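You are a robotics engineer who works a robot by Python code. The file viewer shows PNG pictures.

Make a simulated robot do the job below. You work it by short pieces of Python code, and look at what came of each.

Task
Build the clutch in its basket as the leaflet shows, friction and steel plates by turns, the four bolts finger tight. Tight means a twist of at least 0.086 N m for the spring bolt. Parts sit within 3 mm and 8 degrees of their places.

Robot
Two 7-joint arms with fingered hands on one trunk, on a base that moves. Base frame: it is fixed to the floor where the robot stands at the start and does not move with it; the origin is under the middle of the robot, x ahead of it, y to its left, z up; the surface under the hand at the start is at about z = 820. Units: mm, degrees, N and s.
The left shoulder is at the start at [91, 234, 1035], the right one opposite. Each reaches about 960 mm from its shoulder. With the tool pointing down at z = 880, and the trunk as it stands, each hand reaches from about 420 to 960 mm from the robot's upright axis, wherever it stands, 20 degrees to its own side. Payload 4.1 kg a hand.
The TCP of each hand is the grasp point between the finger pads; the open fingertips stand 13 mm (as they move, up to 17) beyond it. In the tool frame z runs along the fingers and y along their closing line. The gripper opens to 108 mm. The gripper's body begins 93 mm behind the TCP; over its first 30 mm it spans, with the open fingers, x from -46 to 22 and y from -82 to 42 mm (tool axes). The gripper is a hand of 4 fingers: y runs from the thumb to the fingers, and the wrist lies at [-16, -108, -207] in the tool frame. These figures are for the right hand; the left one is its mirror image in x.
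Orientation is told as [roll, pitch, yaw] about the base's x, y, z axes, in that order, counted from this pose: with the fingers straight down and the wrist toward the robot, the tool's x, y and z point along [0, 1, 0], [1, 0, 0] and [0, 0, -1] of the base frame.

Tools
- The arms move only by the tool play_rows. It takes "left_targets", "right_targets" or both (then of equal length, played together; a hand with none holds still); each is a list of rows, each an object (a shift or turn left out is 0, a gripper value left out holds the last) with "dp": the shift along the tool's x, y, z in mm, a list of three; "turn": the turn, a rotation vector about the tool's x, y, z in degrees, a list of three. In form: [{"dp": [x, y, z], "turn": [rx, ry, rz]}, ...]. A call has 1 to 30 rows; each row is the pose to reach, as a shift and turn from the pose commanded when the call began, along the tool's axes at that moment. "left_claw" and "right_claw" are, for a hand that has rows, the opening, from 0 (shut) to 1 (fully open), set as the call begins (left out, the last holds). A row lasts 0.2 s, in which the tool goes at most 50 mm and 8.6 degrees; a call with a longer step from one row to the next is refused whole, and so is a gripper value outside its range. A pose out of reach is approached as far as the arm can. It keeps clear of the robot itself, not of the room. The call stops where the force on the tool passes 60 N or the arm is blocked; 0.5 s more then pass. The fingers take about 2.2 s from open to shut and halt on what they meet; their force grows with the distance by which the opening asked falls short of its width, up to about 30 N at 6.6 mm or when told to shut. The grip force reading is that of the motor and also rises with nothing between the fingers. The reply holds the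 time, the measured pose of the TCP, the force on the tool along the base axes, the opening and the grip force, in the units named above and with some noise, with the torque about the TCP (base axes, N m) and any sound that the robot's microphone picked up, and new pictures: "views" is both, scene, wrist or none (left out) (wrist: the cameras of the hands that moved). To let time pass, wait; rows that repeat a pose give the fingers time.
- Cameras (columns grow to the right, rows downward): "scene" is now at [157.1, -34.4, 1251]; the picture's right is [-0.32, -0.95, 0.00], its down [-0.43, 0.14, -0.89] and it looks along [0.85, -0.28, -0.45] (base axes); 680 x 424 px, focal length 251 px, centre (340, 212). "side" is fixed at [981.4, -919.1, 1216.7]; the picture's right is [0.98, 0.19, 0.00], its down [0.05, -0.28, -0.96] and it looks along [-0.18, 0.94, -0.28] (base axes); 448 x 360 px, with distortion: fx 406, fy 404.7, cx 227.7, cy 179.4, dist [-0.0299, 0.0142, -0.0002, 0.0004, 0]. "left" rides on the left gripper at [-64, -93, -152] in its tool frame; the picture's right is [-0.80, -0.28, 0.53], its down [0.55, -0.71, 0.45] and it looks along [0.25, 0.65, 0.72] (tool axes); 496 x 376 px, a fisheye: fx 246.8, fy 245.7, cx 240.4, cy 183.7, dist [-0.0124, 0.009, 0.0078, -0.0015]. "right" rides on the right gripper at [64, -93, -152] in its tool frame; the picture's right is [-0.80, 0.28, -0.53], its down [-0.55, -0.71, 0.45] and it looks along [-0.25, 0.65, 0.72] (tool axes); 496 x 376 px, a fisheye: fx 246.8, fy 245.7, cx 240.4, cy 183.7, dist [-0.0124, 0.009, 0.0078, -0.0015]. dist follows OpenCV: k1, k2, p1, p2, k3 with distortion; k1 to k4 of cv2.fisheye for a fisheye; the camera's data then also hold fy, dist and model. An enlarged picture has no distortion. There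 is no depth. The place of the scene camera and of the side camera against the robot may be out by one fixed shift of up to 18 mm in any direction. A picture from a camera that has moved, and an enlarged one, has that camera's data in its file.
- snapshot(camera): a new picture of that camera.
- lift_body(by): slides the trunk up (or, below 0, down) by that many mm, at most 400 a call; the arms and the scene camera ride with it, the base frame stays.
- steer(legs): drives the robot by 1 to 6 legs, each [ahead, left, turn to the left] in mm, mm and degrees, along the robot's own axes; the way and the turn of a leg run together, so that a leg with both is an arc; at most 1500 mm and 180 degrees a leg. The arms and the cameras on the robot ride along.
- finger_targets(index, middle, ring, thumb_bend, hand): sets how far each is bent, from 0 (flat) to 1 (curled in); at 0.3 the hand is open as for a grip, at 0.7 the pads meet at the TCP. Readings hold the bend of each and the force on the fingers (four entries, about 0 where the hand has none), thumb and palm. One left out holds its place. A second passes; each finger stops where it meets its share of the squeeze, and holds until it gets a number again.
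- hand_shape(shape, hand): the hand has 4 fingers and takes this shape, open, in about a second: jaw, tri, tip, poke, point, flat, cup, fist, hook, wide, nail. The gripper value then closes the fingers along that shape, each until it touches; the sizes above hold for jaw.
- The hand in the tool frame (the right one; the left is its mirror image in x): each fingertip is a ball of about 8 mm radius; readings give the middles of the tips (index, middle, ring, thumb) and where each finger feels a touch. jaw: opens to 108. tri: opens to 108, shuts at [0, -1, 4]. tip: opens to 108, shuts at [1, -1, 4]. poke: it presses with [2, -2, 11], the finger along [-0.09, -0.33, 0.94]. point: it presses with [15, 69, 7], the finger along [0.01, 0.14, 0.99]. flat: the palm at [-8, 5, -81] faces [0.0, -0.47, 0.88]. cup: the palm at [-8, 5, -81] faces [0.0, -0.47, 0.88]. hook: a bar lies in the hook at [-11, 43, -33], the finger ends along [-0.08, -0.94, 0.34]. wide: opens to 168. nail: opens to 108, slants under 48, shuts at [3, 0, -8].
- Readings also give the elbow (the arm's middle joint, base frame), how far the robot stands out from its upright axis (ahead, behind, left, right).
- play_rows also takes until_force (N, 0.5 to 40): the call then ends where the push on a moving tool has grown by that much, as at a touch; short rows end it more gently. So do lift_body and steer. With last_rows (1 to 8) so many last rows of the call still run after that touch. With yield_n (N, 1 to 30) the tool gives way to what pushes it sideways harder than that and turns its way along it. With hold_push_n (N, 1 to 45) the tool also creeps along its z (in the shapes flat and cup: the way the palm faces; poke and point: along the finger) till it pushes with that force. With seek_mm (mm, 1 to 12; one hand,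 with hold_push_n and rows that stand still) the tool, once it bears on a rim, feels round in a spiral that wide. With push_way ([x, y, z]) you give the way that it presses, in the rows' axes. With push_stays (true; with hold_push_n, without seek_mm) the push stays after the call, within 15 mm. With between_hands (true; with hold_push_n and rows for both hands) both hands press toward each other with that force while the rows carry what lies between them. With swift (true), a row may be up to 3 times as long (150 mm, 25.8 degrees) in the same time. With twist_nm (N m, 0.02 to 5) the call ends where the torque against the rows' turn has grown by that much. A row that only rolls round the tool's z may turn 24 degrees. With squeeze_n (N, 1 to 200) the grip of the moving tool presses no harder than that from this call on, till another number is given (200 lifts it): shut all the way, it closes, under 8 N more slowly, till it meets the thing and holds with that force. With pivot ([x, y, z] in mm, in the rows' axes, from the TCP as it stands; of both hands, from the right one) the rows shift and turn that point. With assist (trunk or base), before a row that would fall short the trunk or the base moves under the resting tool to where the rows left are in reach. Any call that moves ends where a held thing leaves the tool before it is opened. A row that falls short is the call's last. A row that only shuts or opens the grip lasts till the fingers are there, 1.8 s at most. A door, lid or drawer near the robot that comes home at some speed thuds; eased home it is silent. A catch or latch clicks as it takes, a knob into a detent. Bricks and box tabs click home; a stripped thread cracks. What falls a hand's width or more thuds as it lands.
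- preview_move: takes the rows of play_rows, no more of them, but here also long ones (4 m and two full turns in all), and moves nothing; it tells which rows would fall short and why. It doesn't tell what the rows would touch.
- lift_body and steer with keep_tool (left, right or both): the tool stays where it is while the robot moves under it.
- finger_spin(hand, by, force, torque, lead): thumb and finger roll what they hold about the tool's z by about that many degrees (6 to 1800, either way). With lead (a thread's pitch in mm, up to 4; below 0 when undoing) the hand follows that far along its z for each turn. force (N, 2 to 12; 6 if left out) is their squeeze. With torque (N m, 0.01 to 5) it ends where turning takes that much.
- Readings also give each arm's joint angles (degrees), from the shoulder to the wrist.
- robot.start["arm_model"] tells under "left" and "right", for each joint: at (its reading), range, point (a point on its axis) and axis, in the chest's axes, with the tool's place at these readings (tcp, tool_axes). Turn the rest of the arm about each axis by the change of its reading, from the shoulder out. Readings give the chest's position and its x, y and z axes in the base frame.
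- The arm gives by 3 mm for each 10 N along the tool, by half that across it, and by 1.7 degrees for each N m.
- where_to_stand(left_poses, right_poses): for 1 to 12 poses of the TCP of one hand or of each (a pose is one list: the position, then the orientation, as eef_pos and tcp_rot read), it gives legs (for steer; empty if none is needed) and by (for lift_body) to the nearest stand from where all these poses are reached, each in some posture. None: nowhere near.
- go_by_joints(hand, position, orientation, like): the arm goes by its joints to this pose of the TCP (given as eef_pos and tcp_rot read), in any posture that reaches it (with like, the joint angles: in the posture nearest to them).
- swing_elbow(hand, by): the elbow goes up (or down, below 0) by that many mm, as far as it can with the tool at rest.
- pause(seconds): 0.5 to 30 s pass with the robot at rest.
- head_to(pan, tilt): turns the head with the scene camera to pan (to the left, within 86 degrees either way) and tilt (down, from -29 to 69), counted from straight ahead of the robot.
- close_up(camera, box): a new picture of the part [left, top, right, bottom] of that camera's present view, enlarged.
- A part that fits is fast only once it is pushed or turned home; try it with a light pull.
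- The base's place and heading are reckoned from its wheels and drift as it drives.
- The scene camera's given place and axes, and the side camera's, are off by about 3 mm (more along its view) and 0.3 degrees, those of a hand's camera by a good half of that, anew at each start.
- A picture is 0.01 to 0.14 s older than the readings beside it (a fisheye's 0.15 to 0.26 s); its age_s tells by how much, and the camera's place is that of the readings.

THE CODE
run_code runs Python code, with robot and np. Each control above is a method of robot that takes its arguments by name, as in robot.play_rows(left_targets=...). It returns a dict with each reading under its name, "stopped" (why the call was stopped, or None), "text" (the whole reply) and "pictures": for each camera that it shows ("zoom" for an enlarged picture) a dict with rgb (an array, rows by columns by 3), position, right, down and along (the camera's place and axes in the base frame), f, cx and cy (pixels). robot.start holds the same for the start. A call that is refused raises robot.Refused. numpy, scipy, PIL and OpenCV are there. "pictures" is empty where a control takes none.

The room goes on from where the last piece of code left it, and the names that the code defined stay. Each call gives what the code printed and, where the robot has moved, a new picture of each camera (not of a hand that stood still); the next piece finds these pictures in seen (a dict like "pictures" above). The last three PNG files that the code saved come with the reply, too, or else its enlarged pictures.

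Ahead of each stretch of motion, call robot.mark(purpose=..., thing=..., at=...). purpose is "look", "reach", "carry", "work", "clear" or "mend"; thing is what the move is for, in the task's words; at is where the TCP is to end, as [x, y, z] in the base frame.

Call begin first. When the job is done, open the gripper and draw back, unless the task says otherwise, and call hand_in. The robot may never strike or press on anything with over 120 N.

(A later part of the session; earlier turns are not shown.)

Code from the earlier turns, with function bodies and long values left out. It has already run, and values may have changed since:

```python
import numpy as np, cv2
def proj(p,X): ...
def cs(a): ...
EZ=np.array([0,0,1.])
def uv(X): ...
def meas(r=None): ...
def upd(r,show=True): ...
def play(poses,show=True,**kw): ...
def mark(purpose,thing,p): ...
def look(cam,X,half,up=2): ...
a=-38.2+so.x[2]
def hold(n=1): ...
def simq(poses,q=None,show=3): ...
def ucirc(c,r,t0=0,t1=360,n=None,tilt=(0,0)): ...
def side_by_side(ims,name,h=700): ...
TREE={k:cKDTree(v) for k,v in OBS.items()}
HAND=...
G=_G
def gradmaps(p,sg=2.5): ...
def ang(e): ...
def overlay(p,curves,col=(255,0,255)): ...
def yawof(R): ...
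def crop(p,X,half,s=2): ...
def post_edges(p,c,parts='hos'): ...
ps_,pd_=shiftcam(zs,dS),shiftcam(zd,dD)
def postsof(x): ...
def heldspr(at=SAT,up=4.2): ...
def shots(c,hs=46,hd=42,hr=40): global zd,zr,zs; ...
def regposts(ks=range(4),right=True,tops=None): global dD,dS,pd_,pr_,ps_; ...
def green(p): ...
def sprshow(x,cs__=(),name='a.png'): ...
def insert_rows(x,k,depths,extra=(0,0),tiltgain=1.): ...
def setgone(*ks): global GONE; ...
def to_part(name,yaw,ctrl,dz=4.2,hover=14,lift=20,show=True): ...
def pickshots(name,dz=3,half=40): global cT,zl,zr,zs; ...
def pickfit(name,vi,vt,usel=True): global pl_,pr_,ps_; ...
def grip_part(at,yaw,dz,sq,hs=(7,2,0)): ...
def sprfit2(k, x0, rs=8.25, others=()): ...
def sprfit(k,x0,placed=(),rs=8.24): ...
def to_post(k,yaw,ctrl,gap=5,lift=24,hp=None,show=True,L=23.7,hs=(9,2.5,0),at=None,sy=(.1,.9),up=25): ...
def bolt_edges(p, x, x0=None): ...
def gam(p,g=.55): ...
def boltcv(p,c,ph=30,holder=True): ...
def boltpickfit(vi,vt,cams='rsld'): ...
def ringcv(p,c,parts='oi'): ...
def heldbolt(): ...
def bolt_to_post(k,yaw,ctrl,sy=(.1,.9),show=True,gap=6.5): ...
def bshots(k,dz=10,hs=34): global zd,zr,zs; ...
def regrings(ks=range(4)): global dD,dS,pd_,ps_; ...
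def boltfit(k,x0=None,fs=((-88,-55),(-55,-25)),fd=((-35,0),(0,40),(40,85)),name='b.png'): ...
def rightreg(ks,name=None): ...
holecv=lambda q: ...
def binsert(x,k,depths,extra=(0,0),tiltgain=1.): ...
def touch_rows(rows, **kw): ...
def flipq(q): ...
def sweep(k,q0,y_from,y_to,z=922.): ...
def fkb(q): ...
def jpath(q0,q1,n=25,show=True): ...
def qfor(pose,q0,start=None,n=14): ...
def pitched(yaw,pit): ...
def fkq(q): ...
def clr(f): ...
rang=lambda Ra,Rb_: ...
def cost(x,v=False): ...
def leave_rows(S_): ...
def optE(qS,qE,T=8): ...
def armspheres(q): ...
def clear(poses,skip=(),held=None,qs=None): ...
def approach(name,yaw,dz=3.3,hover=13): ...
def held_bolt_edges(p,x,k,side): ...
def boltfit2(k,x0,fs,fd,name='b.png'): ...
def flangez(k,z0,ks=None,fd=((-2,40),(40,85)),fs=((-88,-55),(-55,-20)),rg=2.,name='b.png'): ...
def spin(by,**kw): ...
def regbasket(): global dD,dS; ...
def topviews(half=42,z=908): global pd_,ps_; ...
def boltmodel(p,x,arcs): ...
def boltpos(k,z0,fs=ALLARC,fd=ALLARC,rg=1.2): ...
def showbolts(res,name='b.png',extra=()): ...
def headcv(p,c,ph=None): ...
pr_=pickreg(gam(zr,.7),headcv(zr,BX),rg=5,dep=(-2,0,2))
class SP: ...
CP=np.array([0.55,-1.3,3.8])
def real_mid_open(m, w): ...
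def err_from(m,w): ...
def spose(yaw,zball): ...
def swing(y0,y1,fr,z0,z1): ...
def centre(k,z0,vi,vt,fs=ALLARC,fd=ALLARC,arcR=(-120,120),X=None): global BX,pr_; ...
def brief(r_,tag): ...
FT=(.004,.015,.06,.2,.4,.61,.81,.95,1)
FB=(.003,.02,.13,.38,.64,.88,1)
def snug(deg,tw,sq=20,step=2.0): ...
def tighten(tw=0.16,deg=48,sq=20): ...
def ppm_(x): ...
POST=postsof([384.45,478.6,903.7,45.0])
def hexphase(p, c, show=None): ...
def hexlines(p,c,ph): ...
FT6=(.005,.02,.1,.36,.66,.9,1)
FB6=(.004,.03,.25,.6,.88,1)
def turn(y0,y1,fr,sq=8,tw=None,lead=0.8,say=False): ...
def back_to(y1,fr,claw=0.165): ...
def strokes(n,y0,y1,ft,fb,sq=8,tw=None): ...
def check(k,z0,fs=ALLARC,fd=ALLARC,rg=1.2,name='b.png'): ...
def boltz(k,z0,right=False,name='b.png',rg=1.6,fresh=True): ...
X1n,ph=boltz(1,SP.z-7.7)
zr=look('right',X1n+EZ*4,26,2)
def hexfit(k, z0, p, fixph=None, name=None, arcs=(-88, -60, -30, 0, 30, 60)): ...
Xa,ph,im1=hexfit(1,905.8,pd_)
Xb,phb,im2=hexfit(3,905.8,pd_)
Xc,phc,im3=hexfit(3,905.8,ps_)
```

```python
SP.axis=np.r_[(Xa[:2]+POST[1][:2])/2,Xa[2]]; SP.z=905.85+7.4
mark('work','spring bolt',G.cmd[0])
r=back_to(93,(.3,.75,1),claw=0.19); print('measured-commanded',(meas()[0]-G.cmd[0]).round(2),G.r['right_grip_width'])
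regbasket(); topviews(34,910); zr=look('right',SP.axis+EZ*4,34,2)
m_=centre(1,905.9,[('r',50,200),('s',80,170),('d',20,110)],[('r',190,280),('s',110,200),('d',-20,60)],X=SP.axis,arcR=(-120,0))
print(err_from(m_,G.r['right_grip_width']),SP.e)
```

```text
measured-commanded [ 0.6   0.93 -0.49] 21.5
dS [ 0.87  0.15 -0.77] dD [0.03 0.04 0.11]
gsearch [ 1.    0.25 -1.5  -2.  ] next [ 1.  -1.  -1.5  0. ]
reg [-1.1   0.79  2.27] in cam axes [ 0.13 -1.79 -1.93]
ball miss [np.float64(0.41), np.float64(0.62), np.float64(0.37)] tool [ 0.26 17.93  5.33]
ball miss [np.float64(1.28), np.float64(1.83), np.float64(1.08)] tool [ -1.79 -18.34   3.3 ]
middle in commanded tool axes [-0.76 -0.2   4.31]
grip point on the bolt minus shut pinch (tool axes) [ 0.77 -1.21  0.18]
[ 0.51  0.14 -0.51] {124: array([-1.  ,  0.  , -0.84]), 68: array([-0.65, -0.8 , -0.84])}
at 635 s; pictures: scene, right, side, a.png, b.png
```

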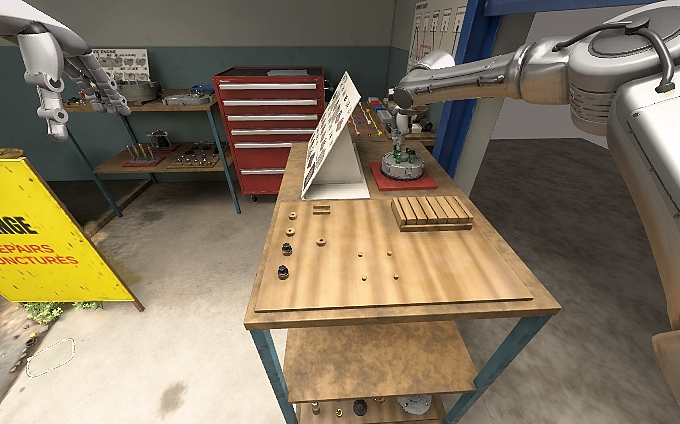

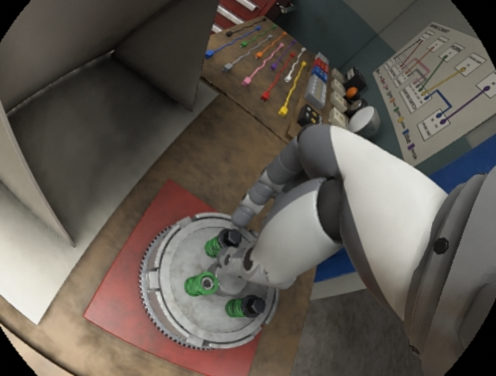

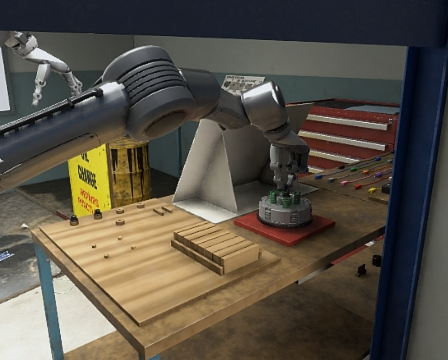

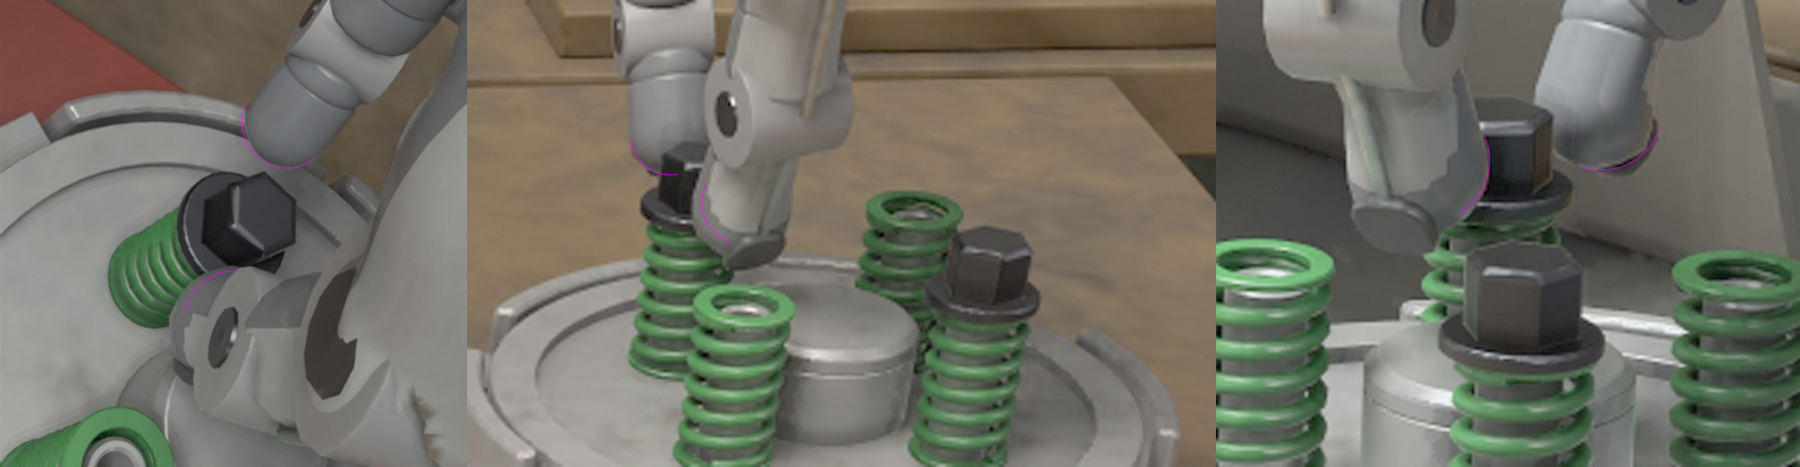

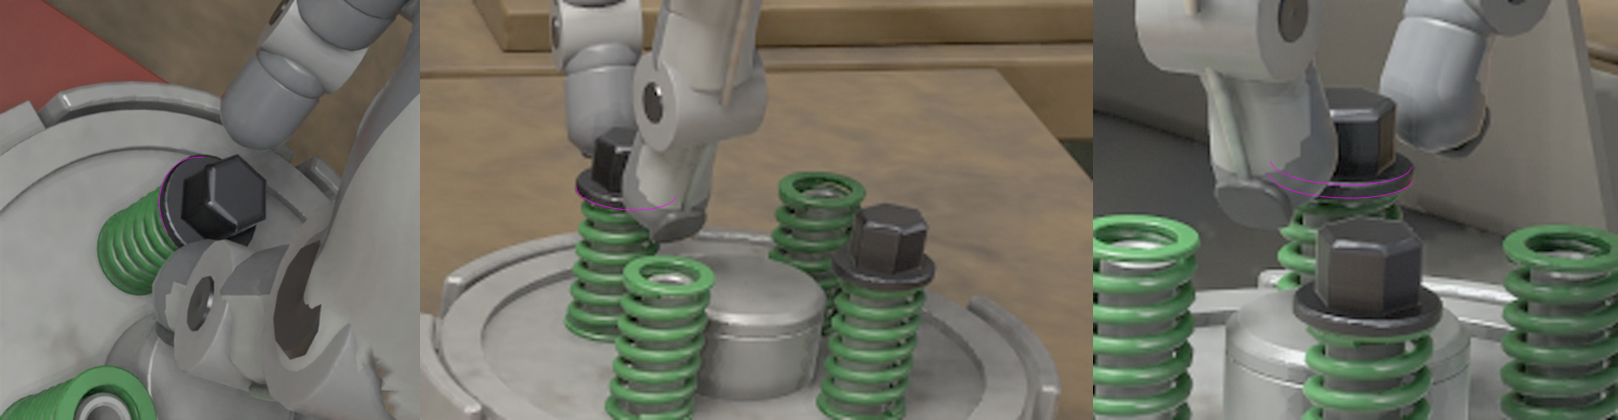

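```python
import inspect
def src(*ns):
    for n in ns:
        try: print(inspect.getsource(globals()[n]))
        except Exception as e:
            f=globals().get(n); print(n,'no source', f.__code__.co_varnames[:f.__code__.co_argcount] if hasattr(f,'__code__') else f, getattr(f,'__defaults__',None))
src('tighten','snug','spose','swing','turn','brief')
print(FT6,FB6,FT,FB,CP)
```

```text
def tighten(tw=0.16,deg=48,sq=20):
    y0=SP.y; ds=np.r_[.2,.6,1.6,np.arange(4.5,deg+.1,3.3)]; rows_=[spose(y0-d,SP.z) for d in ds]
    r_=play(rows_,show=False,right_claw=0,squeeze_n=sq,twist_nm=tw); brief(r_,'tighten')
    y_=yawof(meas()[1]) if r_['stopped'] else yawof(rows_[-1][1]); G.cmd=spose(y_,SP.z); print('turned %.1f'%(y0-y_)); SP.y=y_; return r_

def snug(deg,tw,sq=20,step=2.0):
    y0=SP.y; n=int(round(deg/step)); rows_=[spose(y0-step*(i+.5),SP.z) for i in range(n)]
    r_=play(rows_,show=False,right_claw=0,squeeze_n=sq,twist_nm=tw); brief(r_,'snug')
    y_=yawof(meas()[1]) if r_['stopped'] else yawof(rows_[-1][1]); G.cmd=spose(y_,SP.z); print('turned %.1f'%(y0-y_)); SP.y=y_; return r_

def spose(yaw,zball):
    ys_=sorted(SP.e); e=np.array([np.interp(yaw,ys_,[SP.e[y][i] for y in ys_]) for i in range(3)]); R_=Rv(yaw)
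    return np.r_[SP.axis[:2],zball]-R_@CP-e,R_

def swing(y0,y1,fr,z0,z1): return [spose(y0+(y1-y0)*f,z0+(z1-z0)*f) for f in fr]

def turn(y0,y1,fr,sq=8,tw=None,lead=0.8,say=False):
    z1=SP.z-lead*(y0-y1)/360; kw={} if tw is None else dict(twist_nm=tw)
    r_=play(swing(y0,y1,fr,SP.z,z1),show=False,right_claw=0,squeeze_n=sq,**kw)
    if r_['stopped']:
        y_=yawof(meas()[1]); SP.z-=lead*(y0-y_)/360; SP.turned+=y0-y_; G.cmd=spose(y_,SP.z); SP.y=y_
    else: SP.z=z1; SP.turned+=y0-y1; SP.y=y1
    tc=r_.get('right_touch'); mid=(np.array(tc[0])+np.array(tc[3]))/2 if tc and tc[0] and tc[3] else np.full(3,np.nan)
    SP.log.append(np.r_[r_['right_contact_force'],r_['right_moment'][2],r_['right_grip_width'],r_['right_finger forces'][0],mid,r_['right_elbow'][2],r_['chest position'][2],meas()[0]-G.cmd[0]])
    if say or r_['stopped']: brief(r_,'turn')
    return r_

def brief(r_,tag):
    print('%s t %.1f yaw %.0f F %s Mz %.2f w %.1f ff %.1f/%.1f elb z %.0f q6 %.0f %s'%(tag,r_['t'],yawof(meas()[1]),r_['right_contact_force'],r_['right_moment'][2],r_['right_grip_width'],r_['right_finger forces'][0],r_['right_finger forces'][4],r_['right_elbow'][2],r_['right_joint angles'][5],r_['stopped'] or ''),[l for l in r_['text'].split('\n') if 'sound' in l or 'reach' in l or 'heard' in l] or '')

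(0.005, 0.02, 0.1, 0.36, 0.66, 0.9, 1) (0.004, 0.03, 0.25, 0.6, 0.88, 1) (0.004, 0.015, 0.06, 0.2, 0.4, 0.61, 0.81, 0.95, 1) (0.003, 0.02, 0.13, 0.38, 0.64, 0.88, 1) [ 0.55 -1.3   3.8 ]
at 635 s; pictures: none, as the robot has not moved
```

```python
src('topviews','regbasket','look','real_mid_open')
regbasket(); topviews(34,910)
X1=np.r_[SP.axis[:2],905.9]
zr=look('right',X1+EZ*4,34,2)
side_by_side([zr['rgb'],ps_['rgb'],pd_['rgb']],'c.png',520)
print(G.cmd[0], meas()[0], yawof(G.cmd[1]))
```

```text
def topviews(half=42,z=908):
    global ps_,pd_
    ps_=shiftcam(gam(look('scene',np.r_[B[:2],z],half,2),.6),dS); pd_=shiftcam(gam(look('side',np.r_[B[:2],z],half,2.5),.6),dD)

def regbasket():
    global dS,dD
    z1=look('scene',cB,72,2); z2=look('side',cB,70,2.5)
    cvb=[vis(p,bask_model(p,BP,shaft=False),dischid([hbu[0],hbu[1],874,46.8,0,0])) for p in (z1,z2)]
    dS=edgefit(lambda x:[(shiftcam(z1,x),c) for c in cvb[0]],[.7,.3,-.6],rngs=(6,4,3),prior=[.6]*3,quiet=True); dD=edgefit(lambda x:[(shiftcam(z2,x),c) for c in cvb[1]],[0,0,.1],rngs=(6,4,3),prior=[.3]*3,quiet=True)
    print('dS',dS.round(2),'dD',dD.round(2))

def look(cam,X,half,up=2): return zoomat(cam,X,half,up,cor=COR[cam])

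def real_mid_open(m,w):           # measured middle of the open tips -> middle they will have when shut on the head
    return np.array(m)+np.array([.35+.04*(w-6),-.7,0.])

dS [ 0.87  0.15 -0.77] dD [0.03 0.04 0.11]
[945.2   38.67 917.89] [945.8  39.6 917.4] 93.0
at 635 s; pictures: c.png
```

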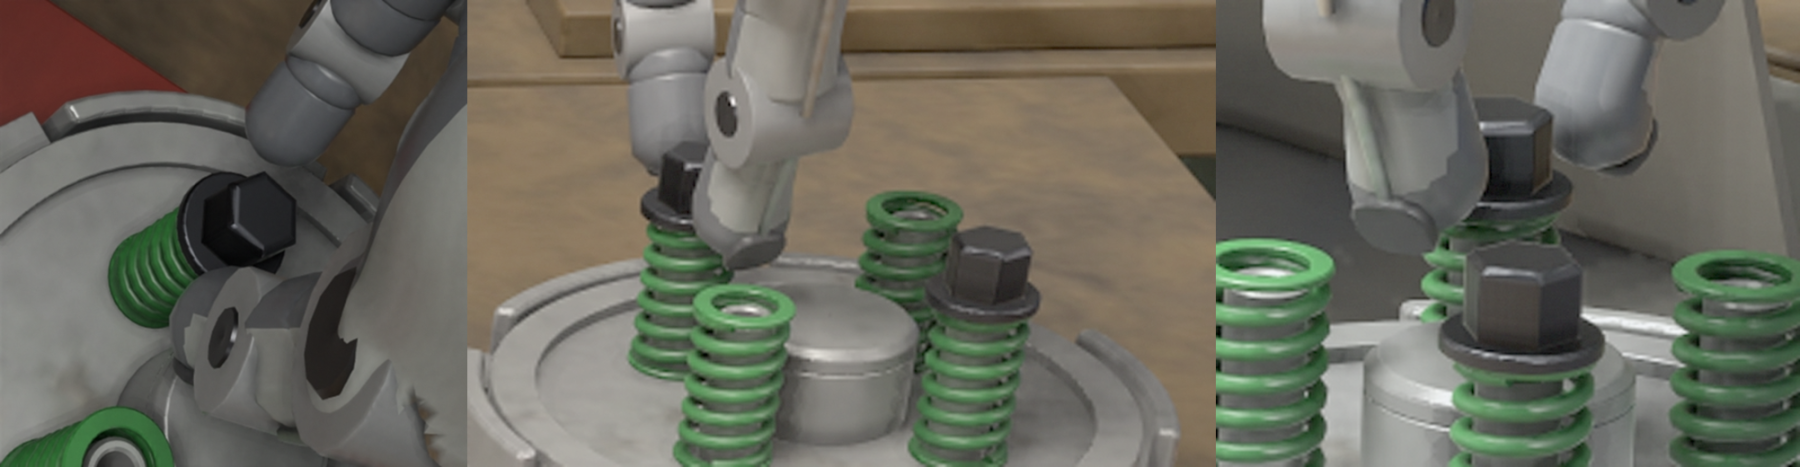

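```python
SP.e={60:(0.1,0.1,-0.6),130:(0.1,0.1,-0.6)}
mark('work','spring bolt',spose(63,SP.z)[0])
r_=tighten(tw=0.135,deg=30,sq=20)
print(r_['right_moment'],r_.get('right_touch'),r_['right_finger forces'])
regbasket(); topviews(34,910); zr=look('right',X1+EZ*4,34,2)
side_by_side([zr['rgb'],ps_['rgb'],pd_['rgb']],'c.png',520)
```

```text
tighten t 638.0 yaw 66 F [3.9, 0.4, -0.5] Mz 0.09 w 8.4 ff 23.3/17.8 elb z 1183 q6 -53  
turned 27.6
[0.07, -0.05, 0.09] [[0.9, 5.8, 4.6], None, None, [1.5, -6.2, 1.9]] [23.3, 0.1, 0.1, 0.0, 17.8, 0.0]
dS [ 0.9   0.28 -0.69] dD [0.06 0.02 0.07]
at 638 s; pictures: scene, right, side, c.png
```

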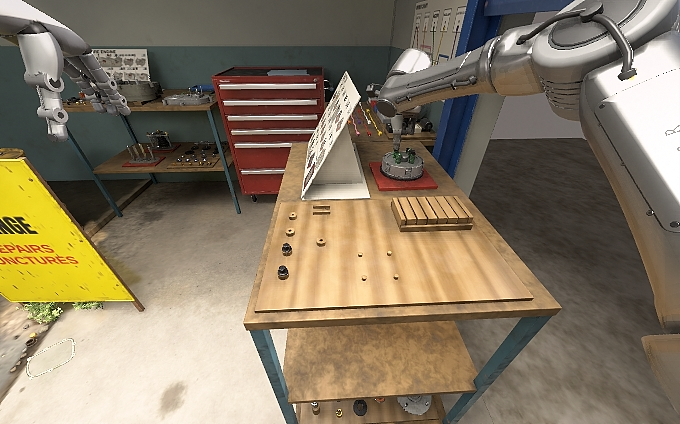

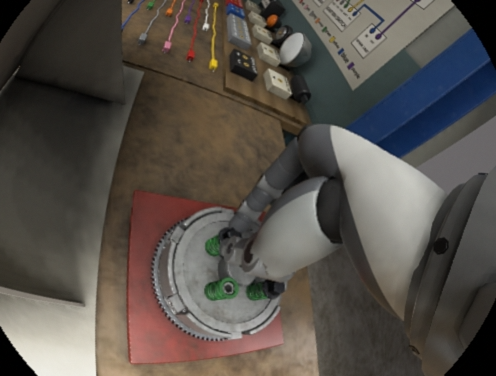

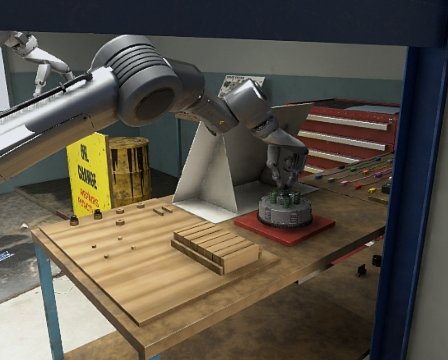

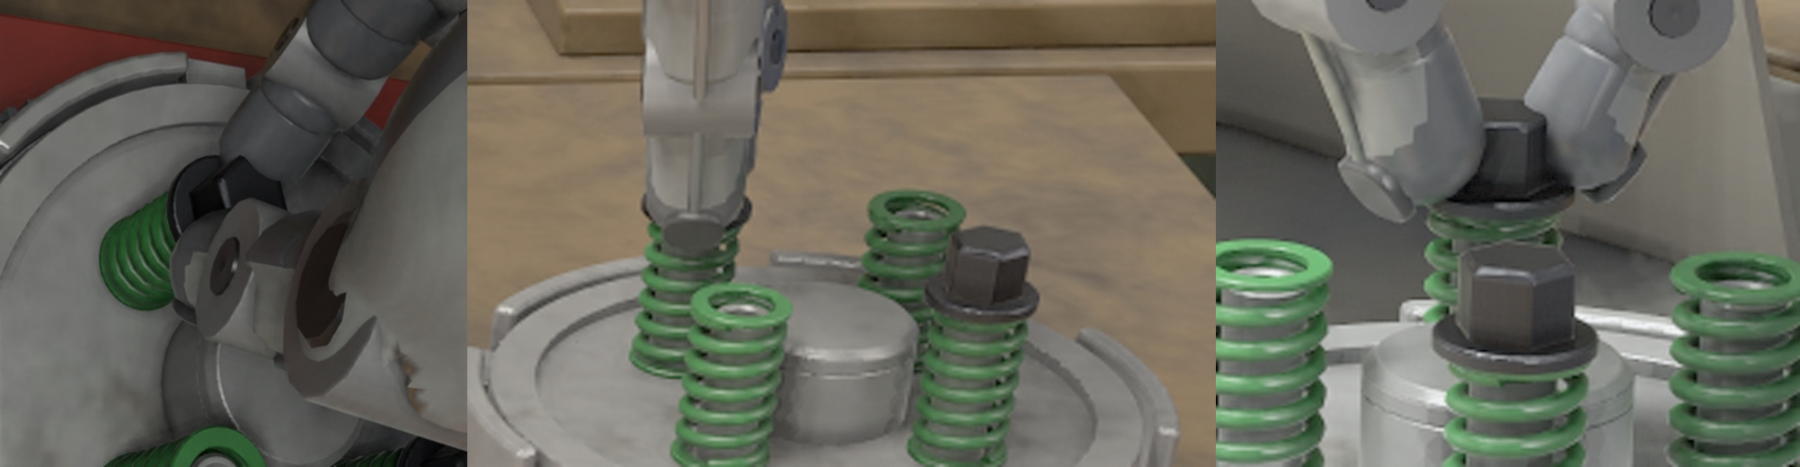

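```python
X_,ph_,im_=hexfit(1,905.8,pd_,arcs=(-60,-30,0,30))
X3_,ph3_,im3_=hexfit(3,905.8,pd_)
side_by_side([im_,crop(pd_,X_+EZ*5,16,2)['rgb'],im3_,crop(zr,X1+EZ*6,16,2)['rgb']],'c.png',440)
print(G.r['right_contact_force'],G.r['right_moment'],meas()[0]-G.cmd[0])
```

```text
bolt 1 flats at 21.0 flange z 905.70 sideways -0.21
bolt 3 flats at 57.0 flange z 905.80 sideways -0.77
[3.9, 0.4, -0.5] [0.07, -0.05, 0.09] [-0.32  0.81  0.35]
at 638 s; pictures: c.png
```

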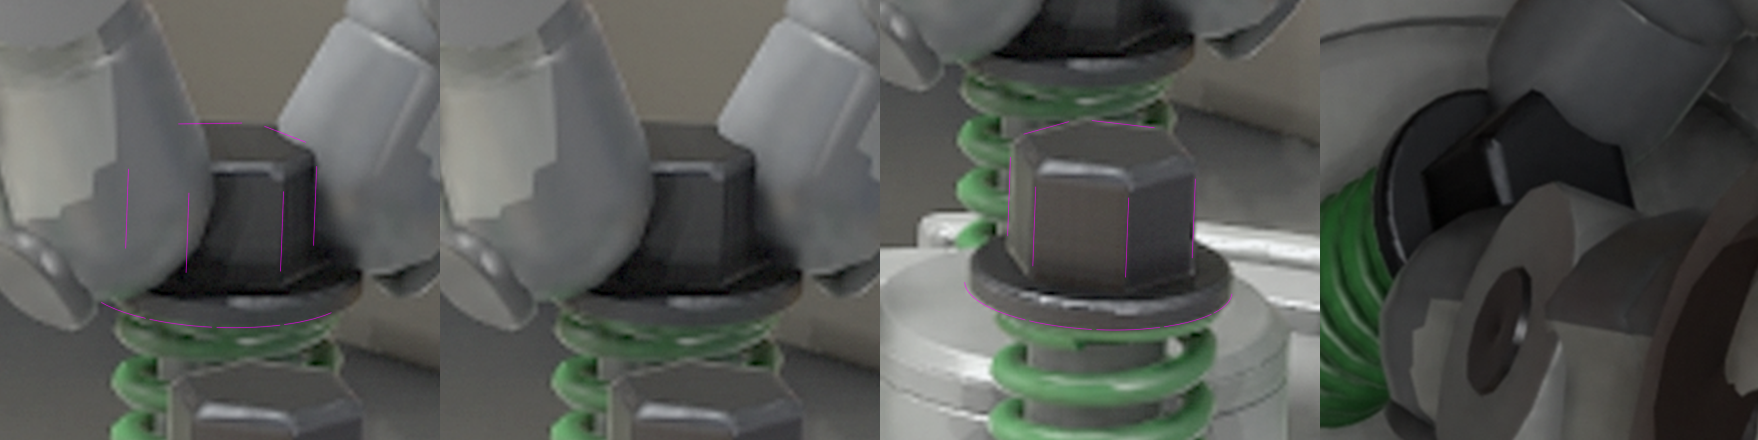

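```python
s_=robot.snapshot(camera='right'); print([k for k in s_.keys()]); print(s_['text'][:600])
```

```text
['stopped', 'text', 'taken', 'pictures']
taken
at 638 s; pictures: none, as the robot has not moved
```

```python
r_=robot.pause(seconds=1.0); upd(r_,False); print([l for l in r_['text'].split('\n') if 'right_m' in l or 'right_c' in l or 'mean' in l or 'right_grip' in l or 'right_touch' in l or 'right_finger' in l or 'left_mom' in l])
```

```text
['left_mean force: [0.14, -0.06, 0.07]', 'left_moment: [-0.01, 0.03, 0.0]', 'right_contact_force: [3.0, 0.4, 1.3]', 'right_mean force: [3.06, 0.22, 0.55]', 'right_moment: [0.04, -0.06, 0.05]', 'right_grip_width: 7.9', 'right_finger_force: 20.2', 'right_finger forces: [22.7, 0.0, 0.0, 0.1, 17.9, 0.0]', 'right_fingertips: [[1.0, 10.4, 3.4], [-9.8, -2.7, -63.4], [-27.0, -4.9, -70.3], [1.1, -11.9, 2.6]]', 'right_touch: [[0.1, 6.7, 5.1], -, -, [0.9, -6.4, 2.8]]']
at 639 s; pictures: scene, side
```

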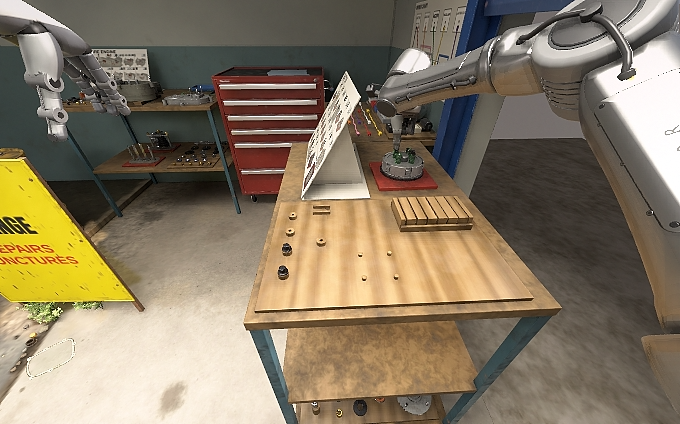

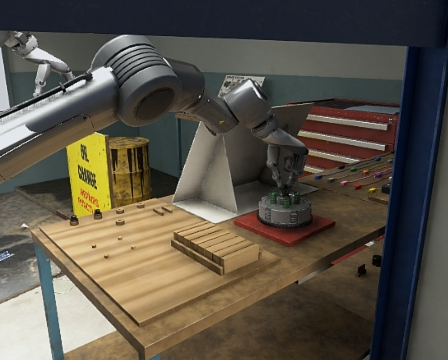

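```python
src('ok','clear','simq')
for y in (66,62,58,54,50,46):
    print(y, end=' '); 
    try: print(clear([spose(y,SP.z)]))
    except Exception as e: print('err',e)
```

```text
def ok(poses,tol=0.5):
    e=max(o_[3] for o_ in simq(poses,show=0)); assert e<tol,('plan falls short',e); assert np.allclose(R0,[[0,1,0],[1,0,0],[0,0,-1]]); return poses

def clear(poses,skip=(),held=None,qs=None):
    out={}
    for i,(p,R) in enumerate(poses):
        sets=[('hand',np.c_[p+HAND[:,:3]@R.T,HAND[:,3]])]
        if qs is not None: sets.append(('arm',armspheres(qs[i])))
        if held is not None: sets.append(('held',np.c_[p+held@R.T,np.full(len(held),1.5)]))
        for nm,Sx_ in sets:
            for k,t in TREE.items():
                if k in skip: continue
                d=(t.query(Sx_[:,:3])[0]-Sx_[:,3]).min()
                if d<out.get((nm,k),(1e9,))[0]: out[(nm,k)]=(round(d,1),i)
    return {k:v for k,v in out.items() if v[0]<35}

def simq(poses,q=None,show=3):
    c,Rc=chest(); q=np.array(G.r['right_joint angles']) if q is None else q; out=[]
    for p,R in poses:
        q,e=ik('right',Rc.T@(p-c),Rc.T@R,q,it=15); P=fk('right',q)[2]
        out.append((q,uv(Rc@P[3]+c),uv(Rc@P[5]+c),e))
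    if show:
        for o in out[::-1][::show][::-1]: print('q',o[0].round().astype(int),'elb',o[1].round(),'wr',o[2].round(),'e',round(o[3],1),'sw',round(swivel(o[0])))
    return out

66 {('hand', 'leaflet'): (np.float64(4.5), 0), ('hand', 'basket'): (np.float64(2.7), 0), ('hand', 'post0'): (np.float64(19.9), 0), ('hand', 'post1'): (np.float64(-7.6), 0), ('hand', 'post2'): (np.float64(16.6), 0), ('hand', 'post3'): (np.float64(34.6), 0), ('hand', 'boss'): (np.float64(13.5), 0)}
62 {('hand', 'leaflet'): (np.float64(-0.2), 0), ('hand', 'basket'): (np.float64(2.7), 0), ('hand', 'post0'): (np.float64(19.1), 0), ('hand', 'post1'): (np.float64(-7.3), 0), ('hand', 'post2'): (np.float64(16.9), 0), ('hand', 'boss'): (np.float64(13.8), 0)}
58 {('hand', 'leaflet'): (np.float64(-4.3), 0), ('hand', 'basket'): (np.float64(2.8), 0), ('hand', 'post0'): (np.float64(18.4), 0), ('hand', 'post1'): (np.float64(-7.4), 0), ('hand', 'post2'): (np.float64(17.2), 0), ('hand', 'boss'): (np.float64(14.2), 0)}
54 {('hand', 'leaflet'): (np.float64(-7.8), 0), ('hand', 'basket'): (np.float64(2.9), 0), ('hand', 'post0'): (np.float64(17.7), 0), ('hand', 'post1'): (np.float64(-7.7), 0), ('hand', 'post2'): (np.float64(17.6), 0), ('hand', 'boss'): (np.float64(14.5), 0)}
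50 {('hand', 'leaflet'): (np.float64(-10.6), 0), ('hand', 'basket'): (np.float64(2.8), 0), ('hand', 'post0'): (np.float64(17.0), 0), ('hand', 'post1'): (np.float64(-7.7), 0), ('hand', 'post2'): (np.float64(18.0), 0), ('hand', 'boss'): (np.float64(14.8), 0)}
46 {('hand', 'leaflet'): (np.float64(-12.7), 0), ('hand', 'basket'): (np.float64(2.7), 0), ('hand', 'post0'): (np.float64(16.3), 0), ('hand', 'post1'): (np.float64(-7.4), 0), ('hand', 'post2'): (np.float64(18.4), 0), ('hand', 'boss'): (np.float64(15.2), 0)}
at 639 s; pictures: none, as the robot has not moved
```

```python
p_,R_=meas(); camp=p_+R_@np.array([64,-93,-152.]); print('hand cam uv',uv(camp).round(1))
Sx=np.c_[p_+HAND[:,:3]@R_.T,HAND[:,3]]; d_,ix=TREE['leaflet'].query(Sx[:,:3]); j=np.argsort(d_-Sx[:,3])[:4]
for i in j: print(HAND[i].round(),uv(Sx[i,:3]).round(),'leaf',uv(TREE['leaflet'].data[ix[i]]).round(),round(d_[i]-Sx[i,3],1))
z1=look('scene',camp,110,2); z2=look('side',camp,130,2); z3=look('left',camp,130,2) if False else None
L=TREE['leaflet'].data; L=L[np.linalg.norm(L-camp,axis=1)<110]
def sph(p,c,r):
    v=c-p['position']; v/=np.linalg.norm(v); e1=np.cross(v,EZ); e1/=np.linalg.norm(e1); e2=np.cross(v,e1); t=np.linspace(0,2*np.pi,40)[:,None]; return c+r*(np.cos(t)*e1+np.sin(t)*e2)
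side_by_side([overlay(z,[sph(z,Sx[i,:3],Sx[i,3]) for i in j[:2]]+[sph(z,TREE['leaflet'].data[ix[j[0]]],2)]) for z in (z1,z2)],'c.png',800)
```

```text
hand cam uv [ 269.3  441.  1070.6]
[  73. -114. -175.   22.] [ 253.  426. 1094.] leaf [ 227.  428. 1087.] 4.6
[  68. -101. -161.   20.] [ 262.  435. 1080.] leaf [ 227.  436. 1087.] 16.2
[ -16. -108. -207.   62.] [ 336.  394. 1125.] leaf [ 227.  396. 1087.] 53.8
[ -16. -108. -207.   46.] [ 336.  394. 1125.] leaf [ 227.  396. 1087.] 69.8
at 639 s; pictures: c.png
```

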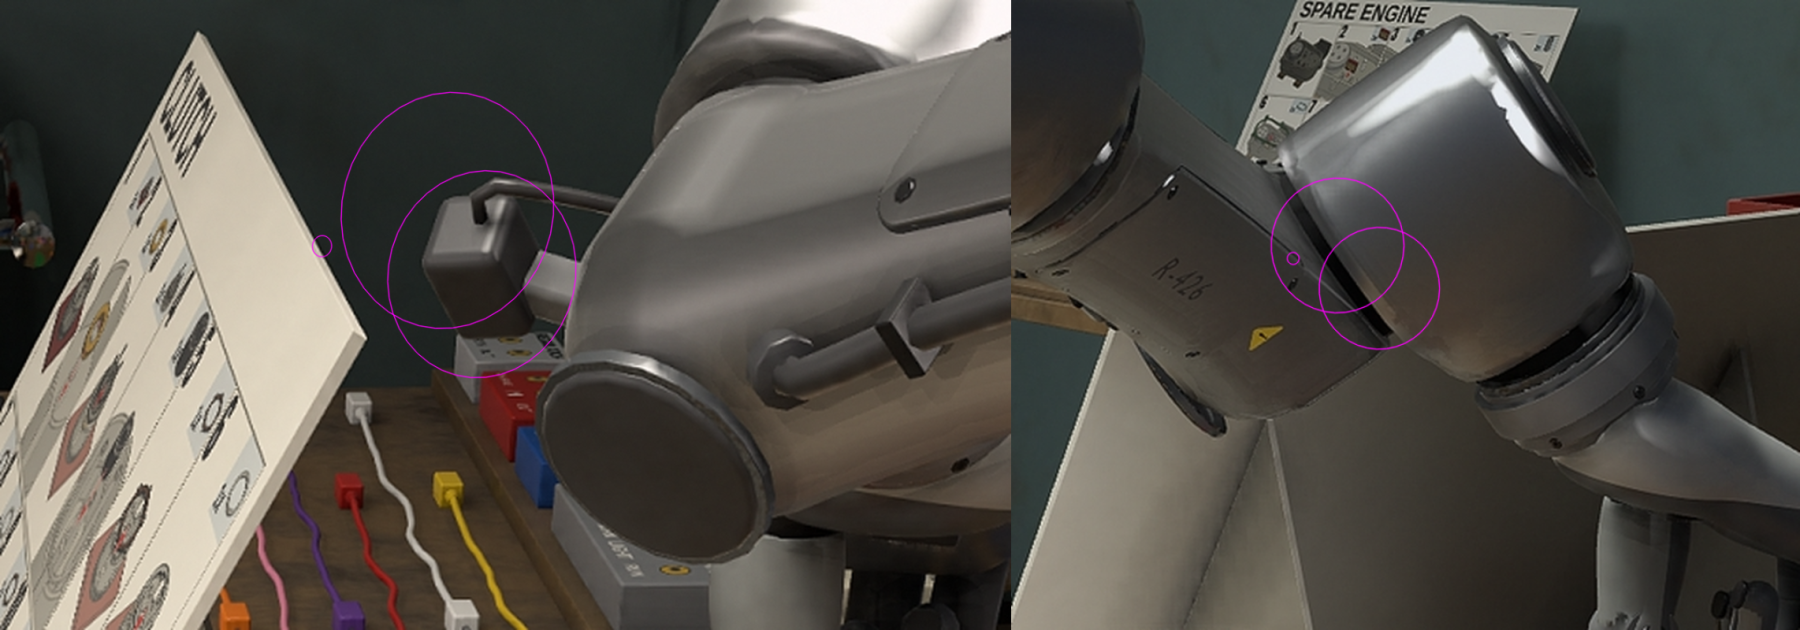

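```python
i_=int(np.argmin(np.linalg.norm(HAND[:,:3]-[73,-114,-175],axis=1))); HAND[i_]=[68,-104,-166,17]
for y in (66,58,52,48):
    ps=[spose(y,SP.z)]; o=simq(ps,show=0); print(y,o[0][0].round(),round(o[0][3],2),{k:float(v[0]) for k,v in clear(ps,qs=[o[0][0]],skip=('post0','post1','post2','post3','boss','basket')).items()})
print(robot.start['arm_model']['right'] if False else '')
```

```text
66 [ 112.   43. -124.   65.   97.  -53.   73.] 0.0 {('hand', 'leaflet'): 16.6, ('arm', 'leaflet'): 16.0}
58 [ 112.   41. -126.   63.   98.  -57.   80.] 0.0 {('hand', 'leaflet'): 9.0, ('arm', 'leaflet'): 2.4}
52 [ 112.   39. -126.   60.   99.  -61.   84.] 0.0 {('hand', 'leaflet'): 4.6, ('arm', 'leaflet'): -7.9}
48 [ 112.   37. -127.   58.  100.  -63.   86.] 0.0 {('hand', 'leaflet'): 2.2, ('arm', 'leaflet'): -14.1}
at 639 s; pictures: none, as the robot has not moved
```

```python
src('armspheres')
q_=np.array(G.r['right_joint angles']); As=armspheres(q_); d_,ix=TREE['leaflet'].query(As[:,:3]); j=np.argsort(d_-As[:,3])[:3]
for i in j: print(i,uv(As[i,:3]).round(),As[i,3],'leaf',uv(TREE['leaflet'].data[ix[i]]).round(),round(d_[i]-As[i,3],1))
o=simq([spose(52,SP.z)],show=0); As2=armspheres(o[0][0]); print('shift',(uv(As2[j[0],:3])-uv(As[j[0],:3])).round(1))
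z1=look('scene',As[j[0],:3],110,2); z2=look('side',As[j[0],:3],130,2)
side_by_side([overlay(z,[sph(z,As[j[0],:3],As[j[0],3]),sph(z,TREE['leaflet'].data[ix[j[0]]],2)]) for z in (z1,z2)],'c.png',800)
```

```text
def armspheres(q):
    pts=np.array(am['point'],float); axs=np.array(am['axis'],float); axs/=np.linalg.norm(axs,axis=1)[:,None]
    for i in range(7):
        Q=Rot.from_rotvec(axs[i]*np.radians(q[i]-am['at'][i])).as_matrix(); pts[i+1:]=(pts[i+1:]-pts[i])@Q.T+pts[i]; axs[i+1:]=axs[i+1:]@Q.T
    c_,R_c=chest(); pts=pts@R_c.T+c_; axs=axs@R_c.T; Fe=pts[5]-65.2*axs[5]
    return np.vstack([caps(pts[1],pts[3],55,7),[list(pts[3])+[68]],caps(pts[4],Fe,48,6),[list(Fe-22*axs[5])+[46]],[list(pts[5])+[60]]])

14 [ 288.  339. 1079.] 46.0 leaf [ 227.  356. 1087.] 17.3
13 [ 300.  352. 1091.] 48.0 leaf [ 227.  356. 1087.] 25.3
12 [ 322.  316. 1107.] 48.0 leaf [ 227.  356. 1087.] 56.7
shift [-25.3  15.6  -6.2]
at 639 s; pictures: c.png
```

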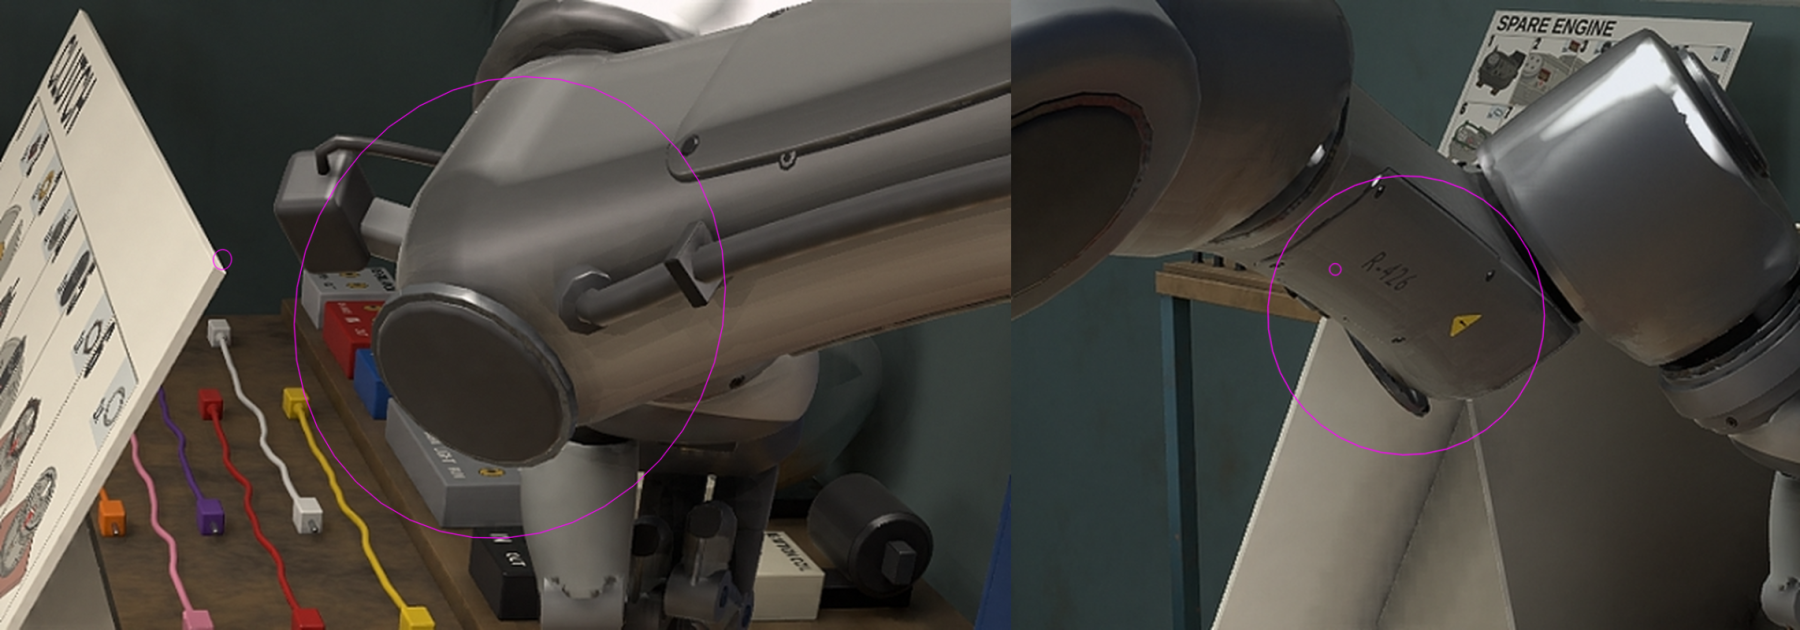

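```python
SP.e={60:(-.45,-.5,-.65),93:(0.1,0.1,-0.6),110:(-.1,0.1,-0.6)}
mark('work','spring bolt',spose(58,SP.z)[0])
r_=back_to(106,(0.004,0.02,0.1,0.4,0.75,1),claw=0.19); brief(r_,'back')
regbasket(); topviews(34,910); zr=look('right',X1+EZ*4,34,2)
X_,ph_,im_=hexfit(1,905.8,pd_,arcs=(0,30,60))
side_by_side([zr['rgb'],ps_['rgb'],pd_['rgb'],im_],'c.png',460)
```

```text
back t 640.7 yaw 106 F [-0.5, -0.5, -0.4] Mz 0.04 w 22.9 ff 0.0/0.0 elb z 1145 q6 -46  
dS [ 0.88  0.19 -0.75] dD [0.04 0.05 0.14]
bolt 1 flats at 16.0 flange z 905.90 sideways -0.28
at 641 s; pictures: scene, right, side, c.png
```

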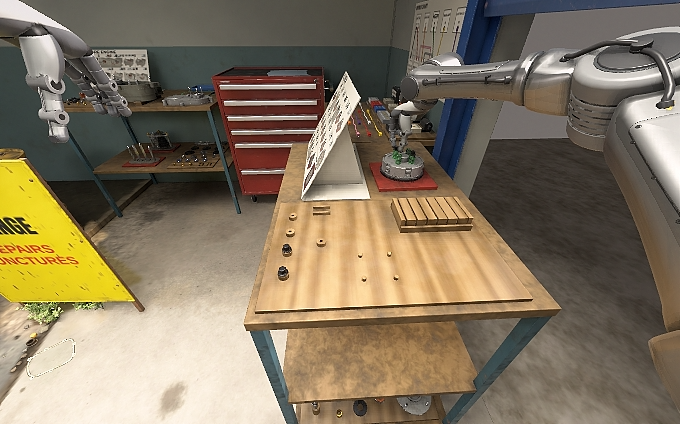

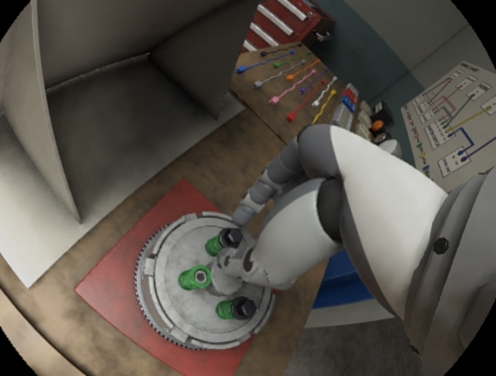

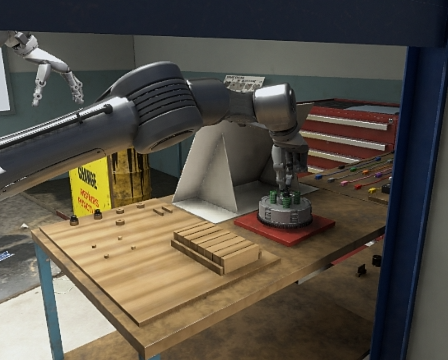

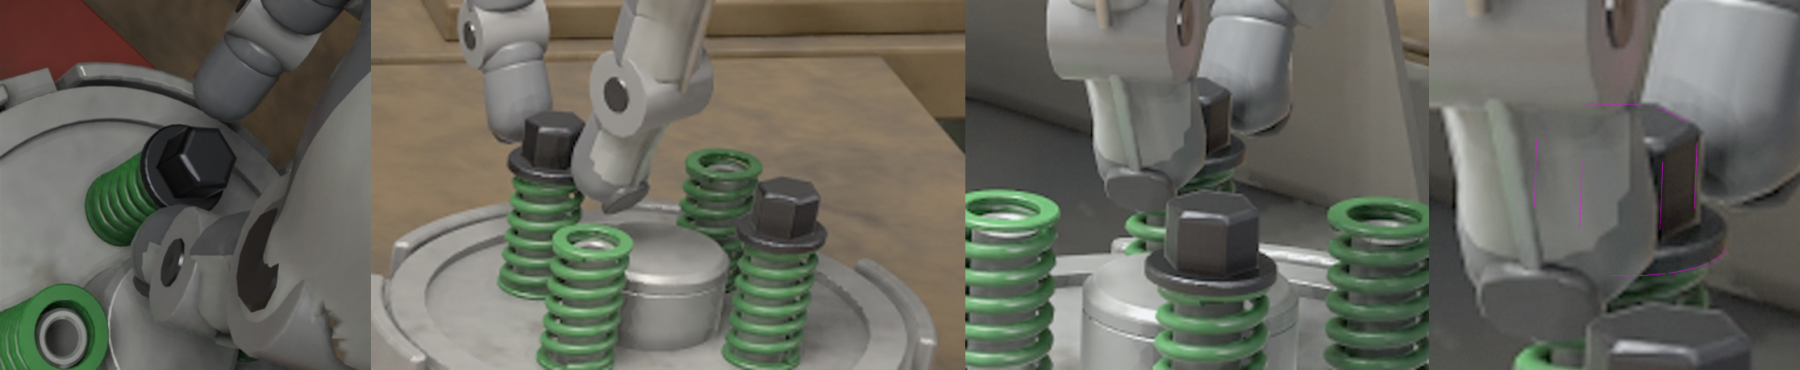

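```python
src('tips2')
Xs,phs,ims=hexfit(1,905.8,ps_,arcs=(-88,-60,-30,0))
zr=look('right',X1+EZ*4,34,2)
m_=centre(1,905.9,[('r',170,330),('s',120,280),('d',-60,40)],[('r',90,200),('s',120,250),('d',140,220)],X=X1,arcR=(-120,0))
print('e',err_from(m_,G.r['right_grip_width']).round(2))
Xr,phr,imr=hexfit(1,905.8,pr_,arcs=(-88,-60,-30))
side_by_side([ims,imr],'c.png',440)
```

```text
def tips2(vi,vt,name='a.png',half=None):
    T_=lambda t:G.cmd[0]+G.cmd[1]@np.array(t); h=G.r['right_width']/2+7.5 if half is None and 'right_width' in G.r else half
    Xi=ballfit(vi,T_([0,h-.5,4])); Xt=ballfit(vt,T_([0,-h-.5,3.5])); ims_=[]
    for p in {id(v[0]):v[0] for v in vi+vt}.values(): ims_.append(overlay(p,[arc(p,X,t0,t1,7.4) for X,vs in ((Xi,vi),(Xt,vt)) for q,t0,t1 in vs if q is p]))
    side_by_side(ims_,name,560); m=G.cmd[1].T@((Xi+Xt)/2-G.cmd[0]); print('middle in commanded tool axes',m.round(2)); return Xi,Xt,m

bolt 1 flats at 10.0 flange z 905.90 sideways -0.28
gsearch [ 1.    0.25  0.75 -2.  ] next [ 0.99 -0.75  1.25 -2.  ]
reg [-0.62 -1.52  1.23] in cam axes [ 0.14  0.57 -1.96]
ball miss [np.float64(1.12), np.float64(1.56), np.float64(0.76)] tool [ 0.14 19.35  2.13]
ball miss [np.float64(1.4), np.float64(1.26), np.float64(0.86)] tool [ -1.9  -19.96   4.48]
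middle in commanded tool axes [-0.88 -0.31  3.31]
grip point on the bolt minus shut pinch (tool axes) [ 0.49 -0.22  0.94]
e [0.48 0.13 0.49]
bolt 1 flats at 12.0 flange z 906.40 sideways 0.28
at 641 s; pictures: a.png, b.png, c.png
```

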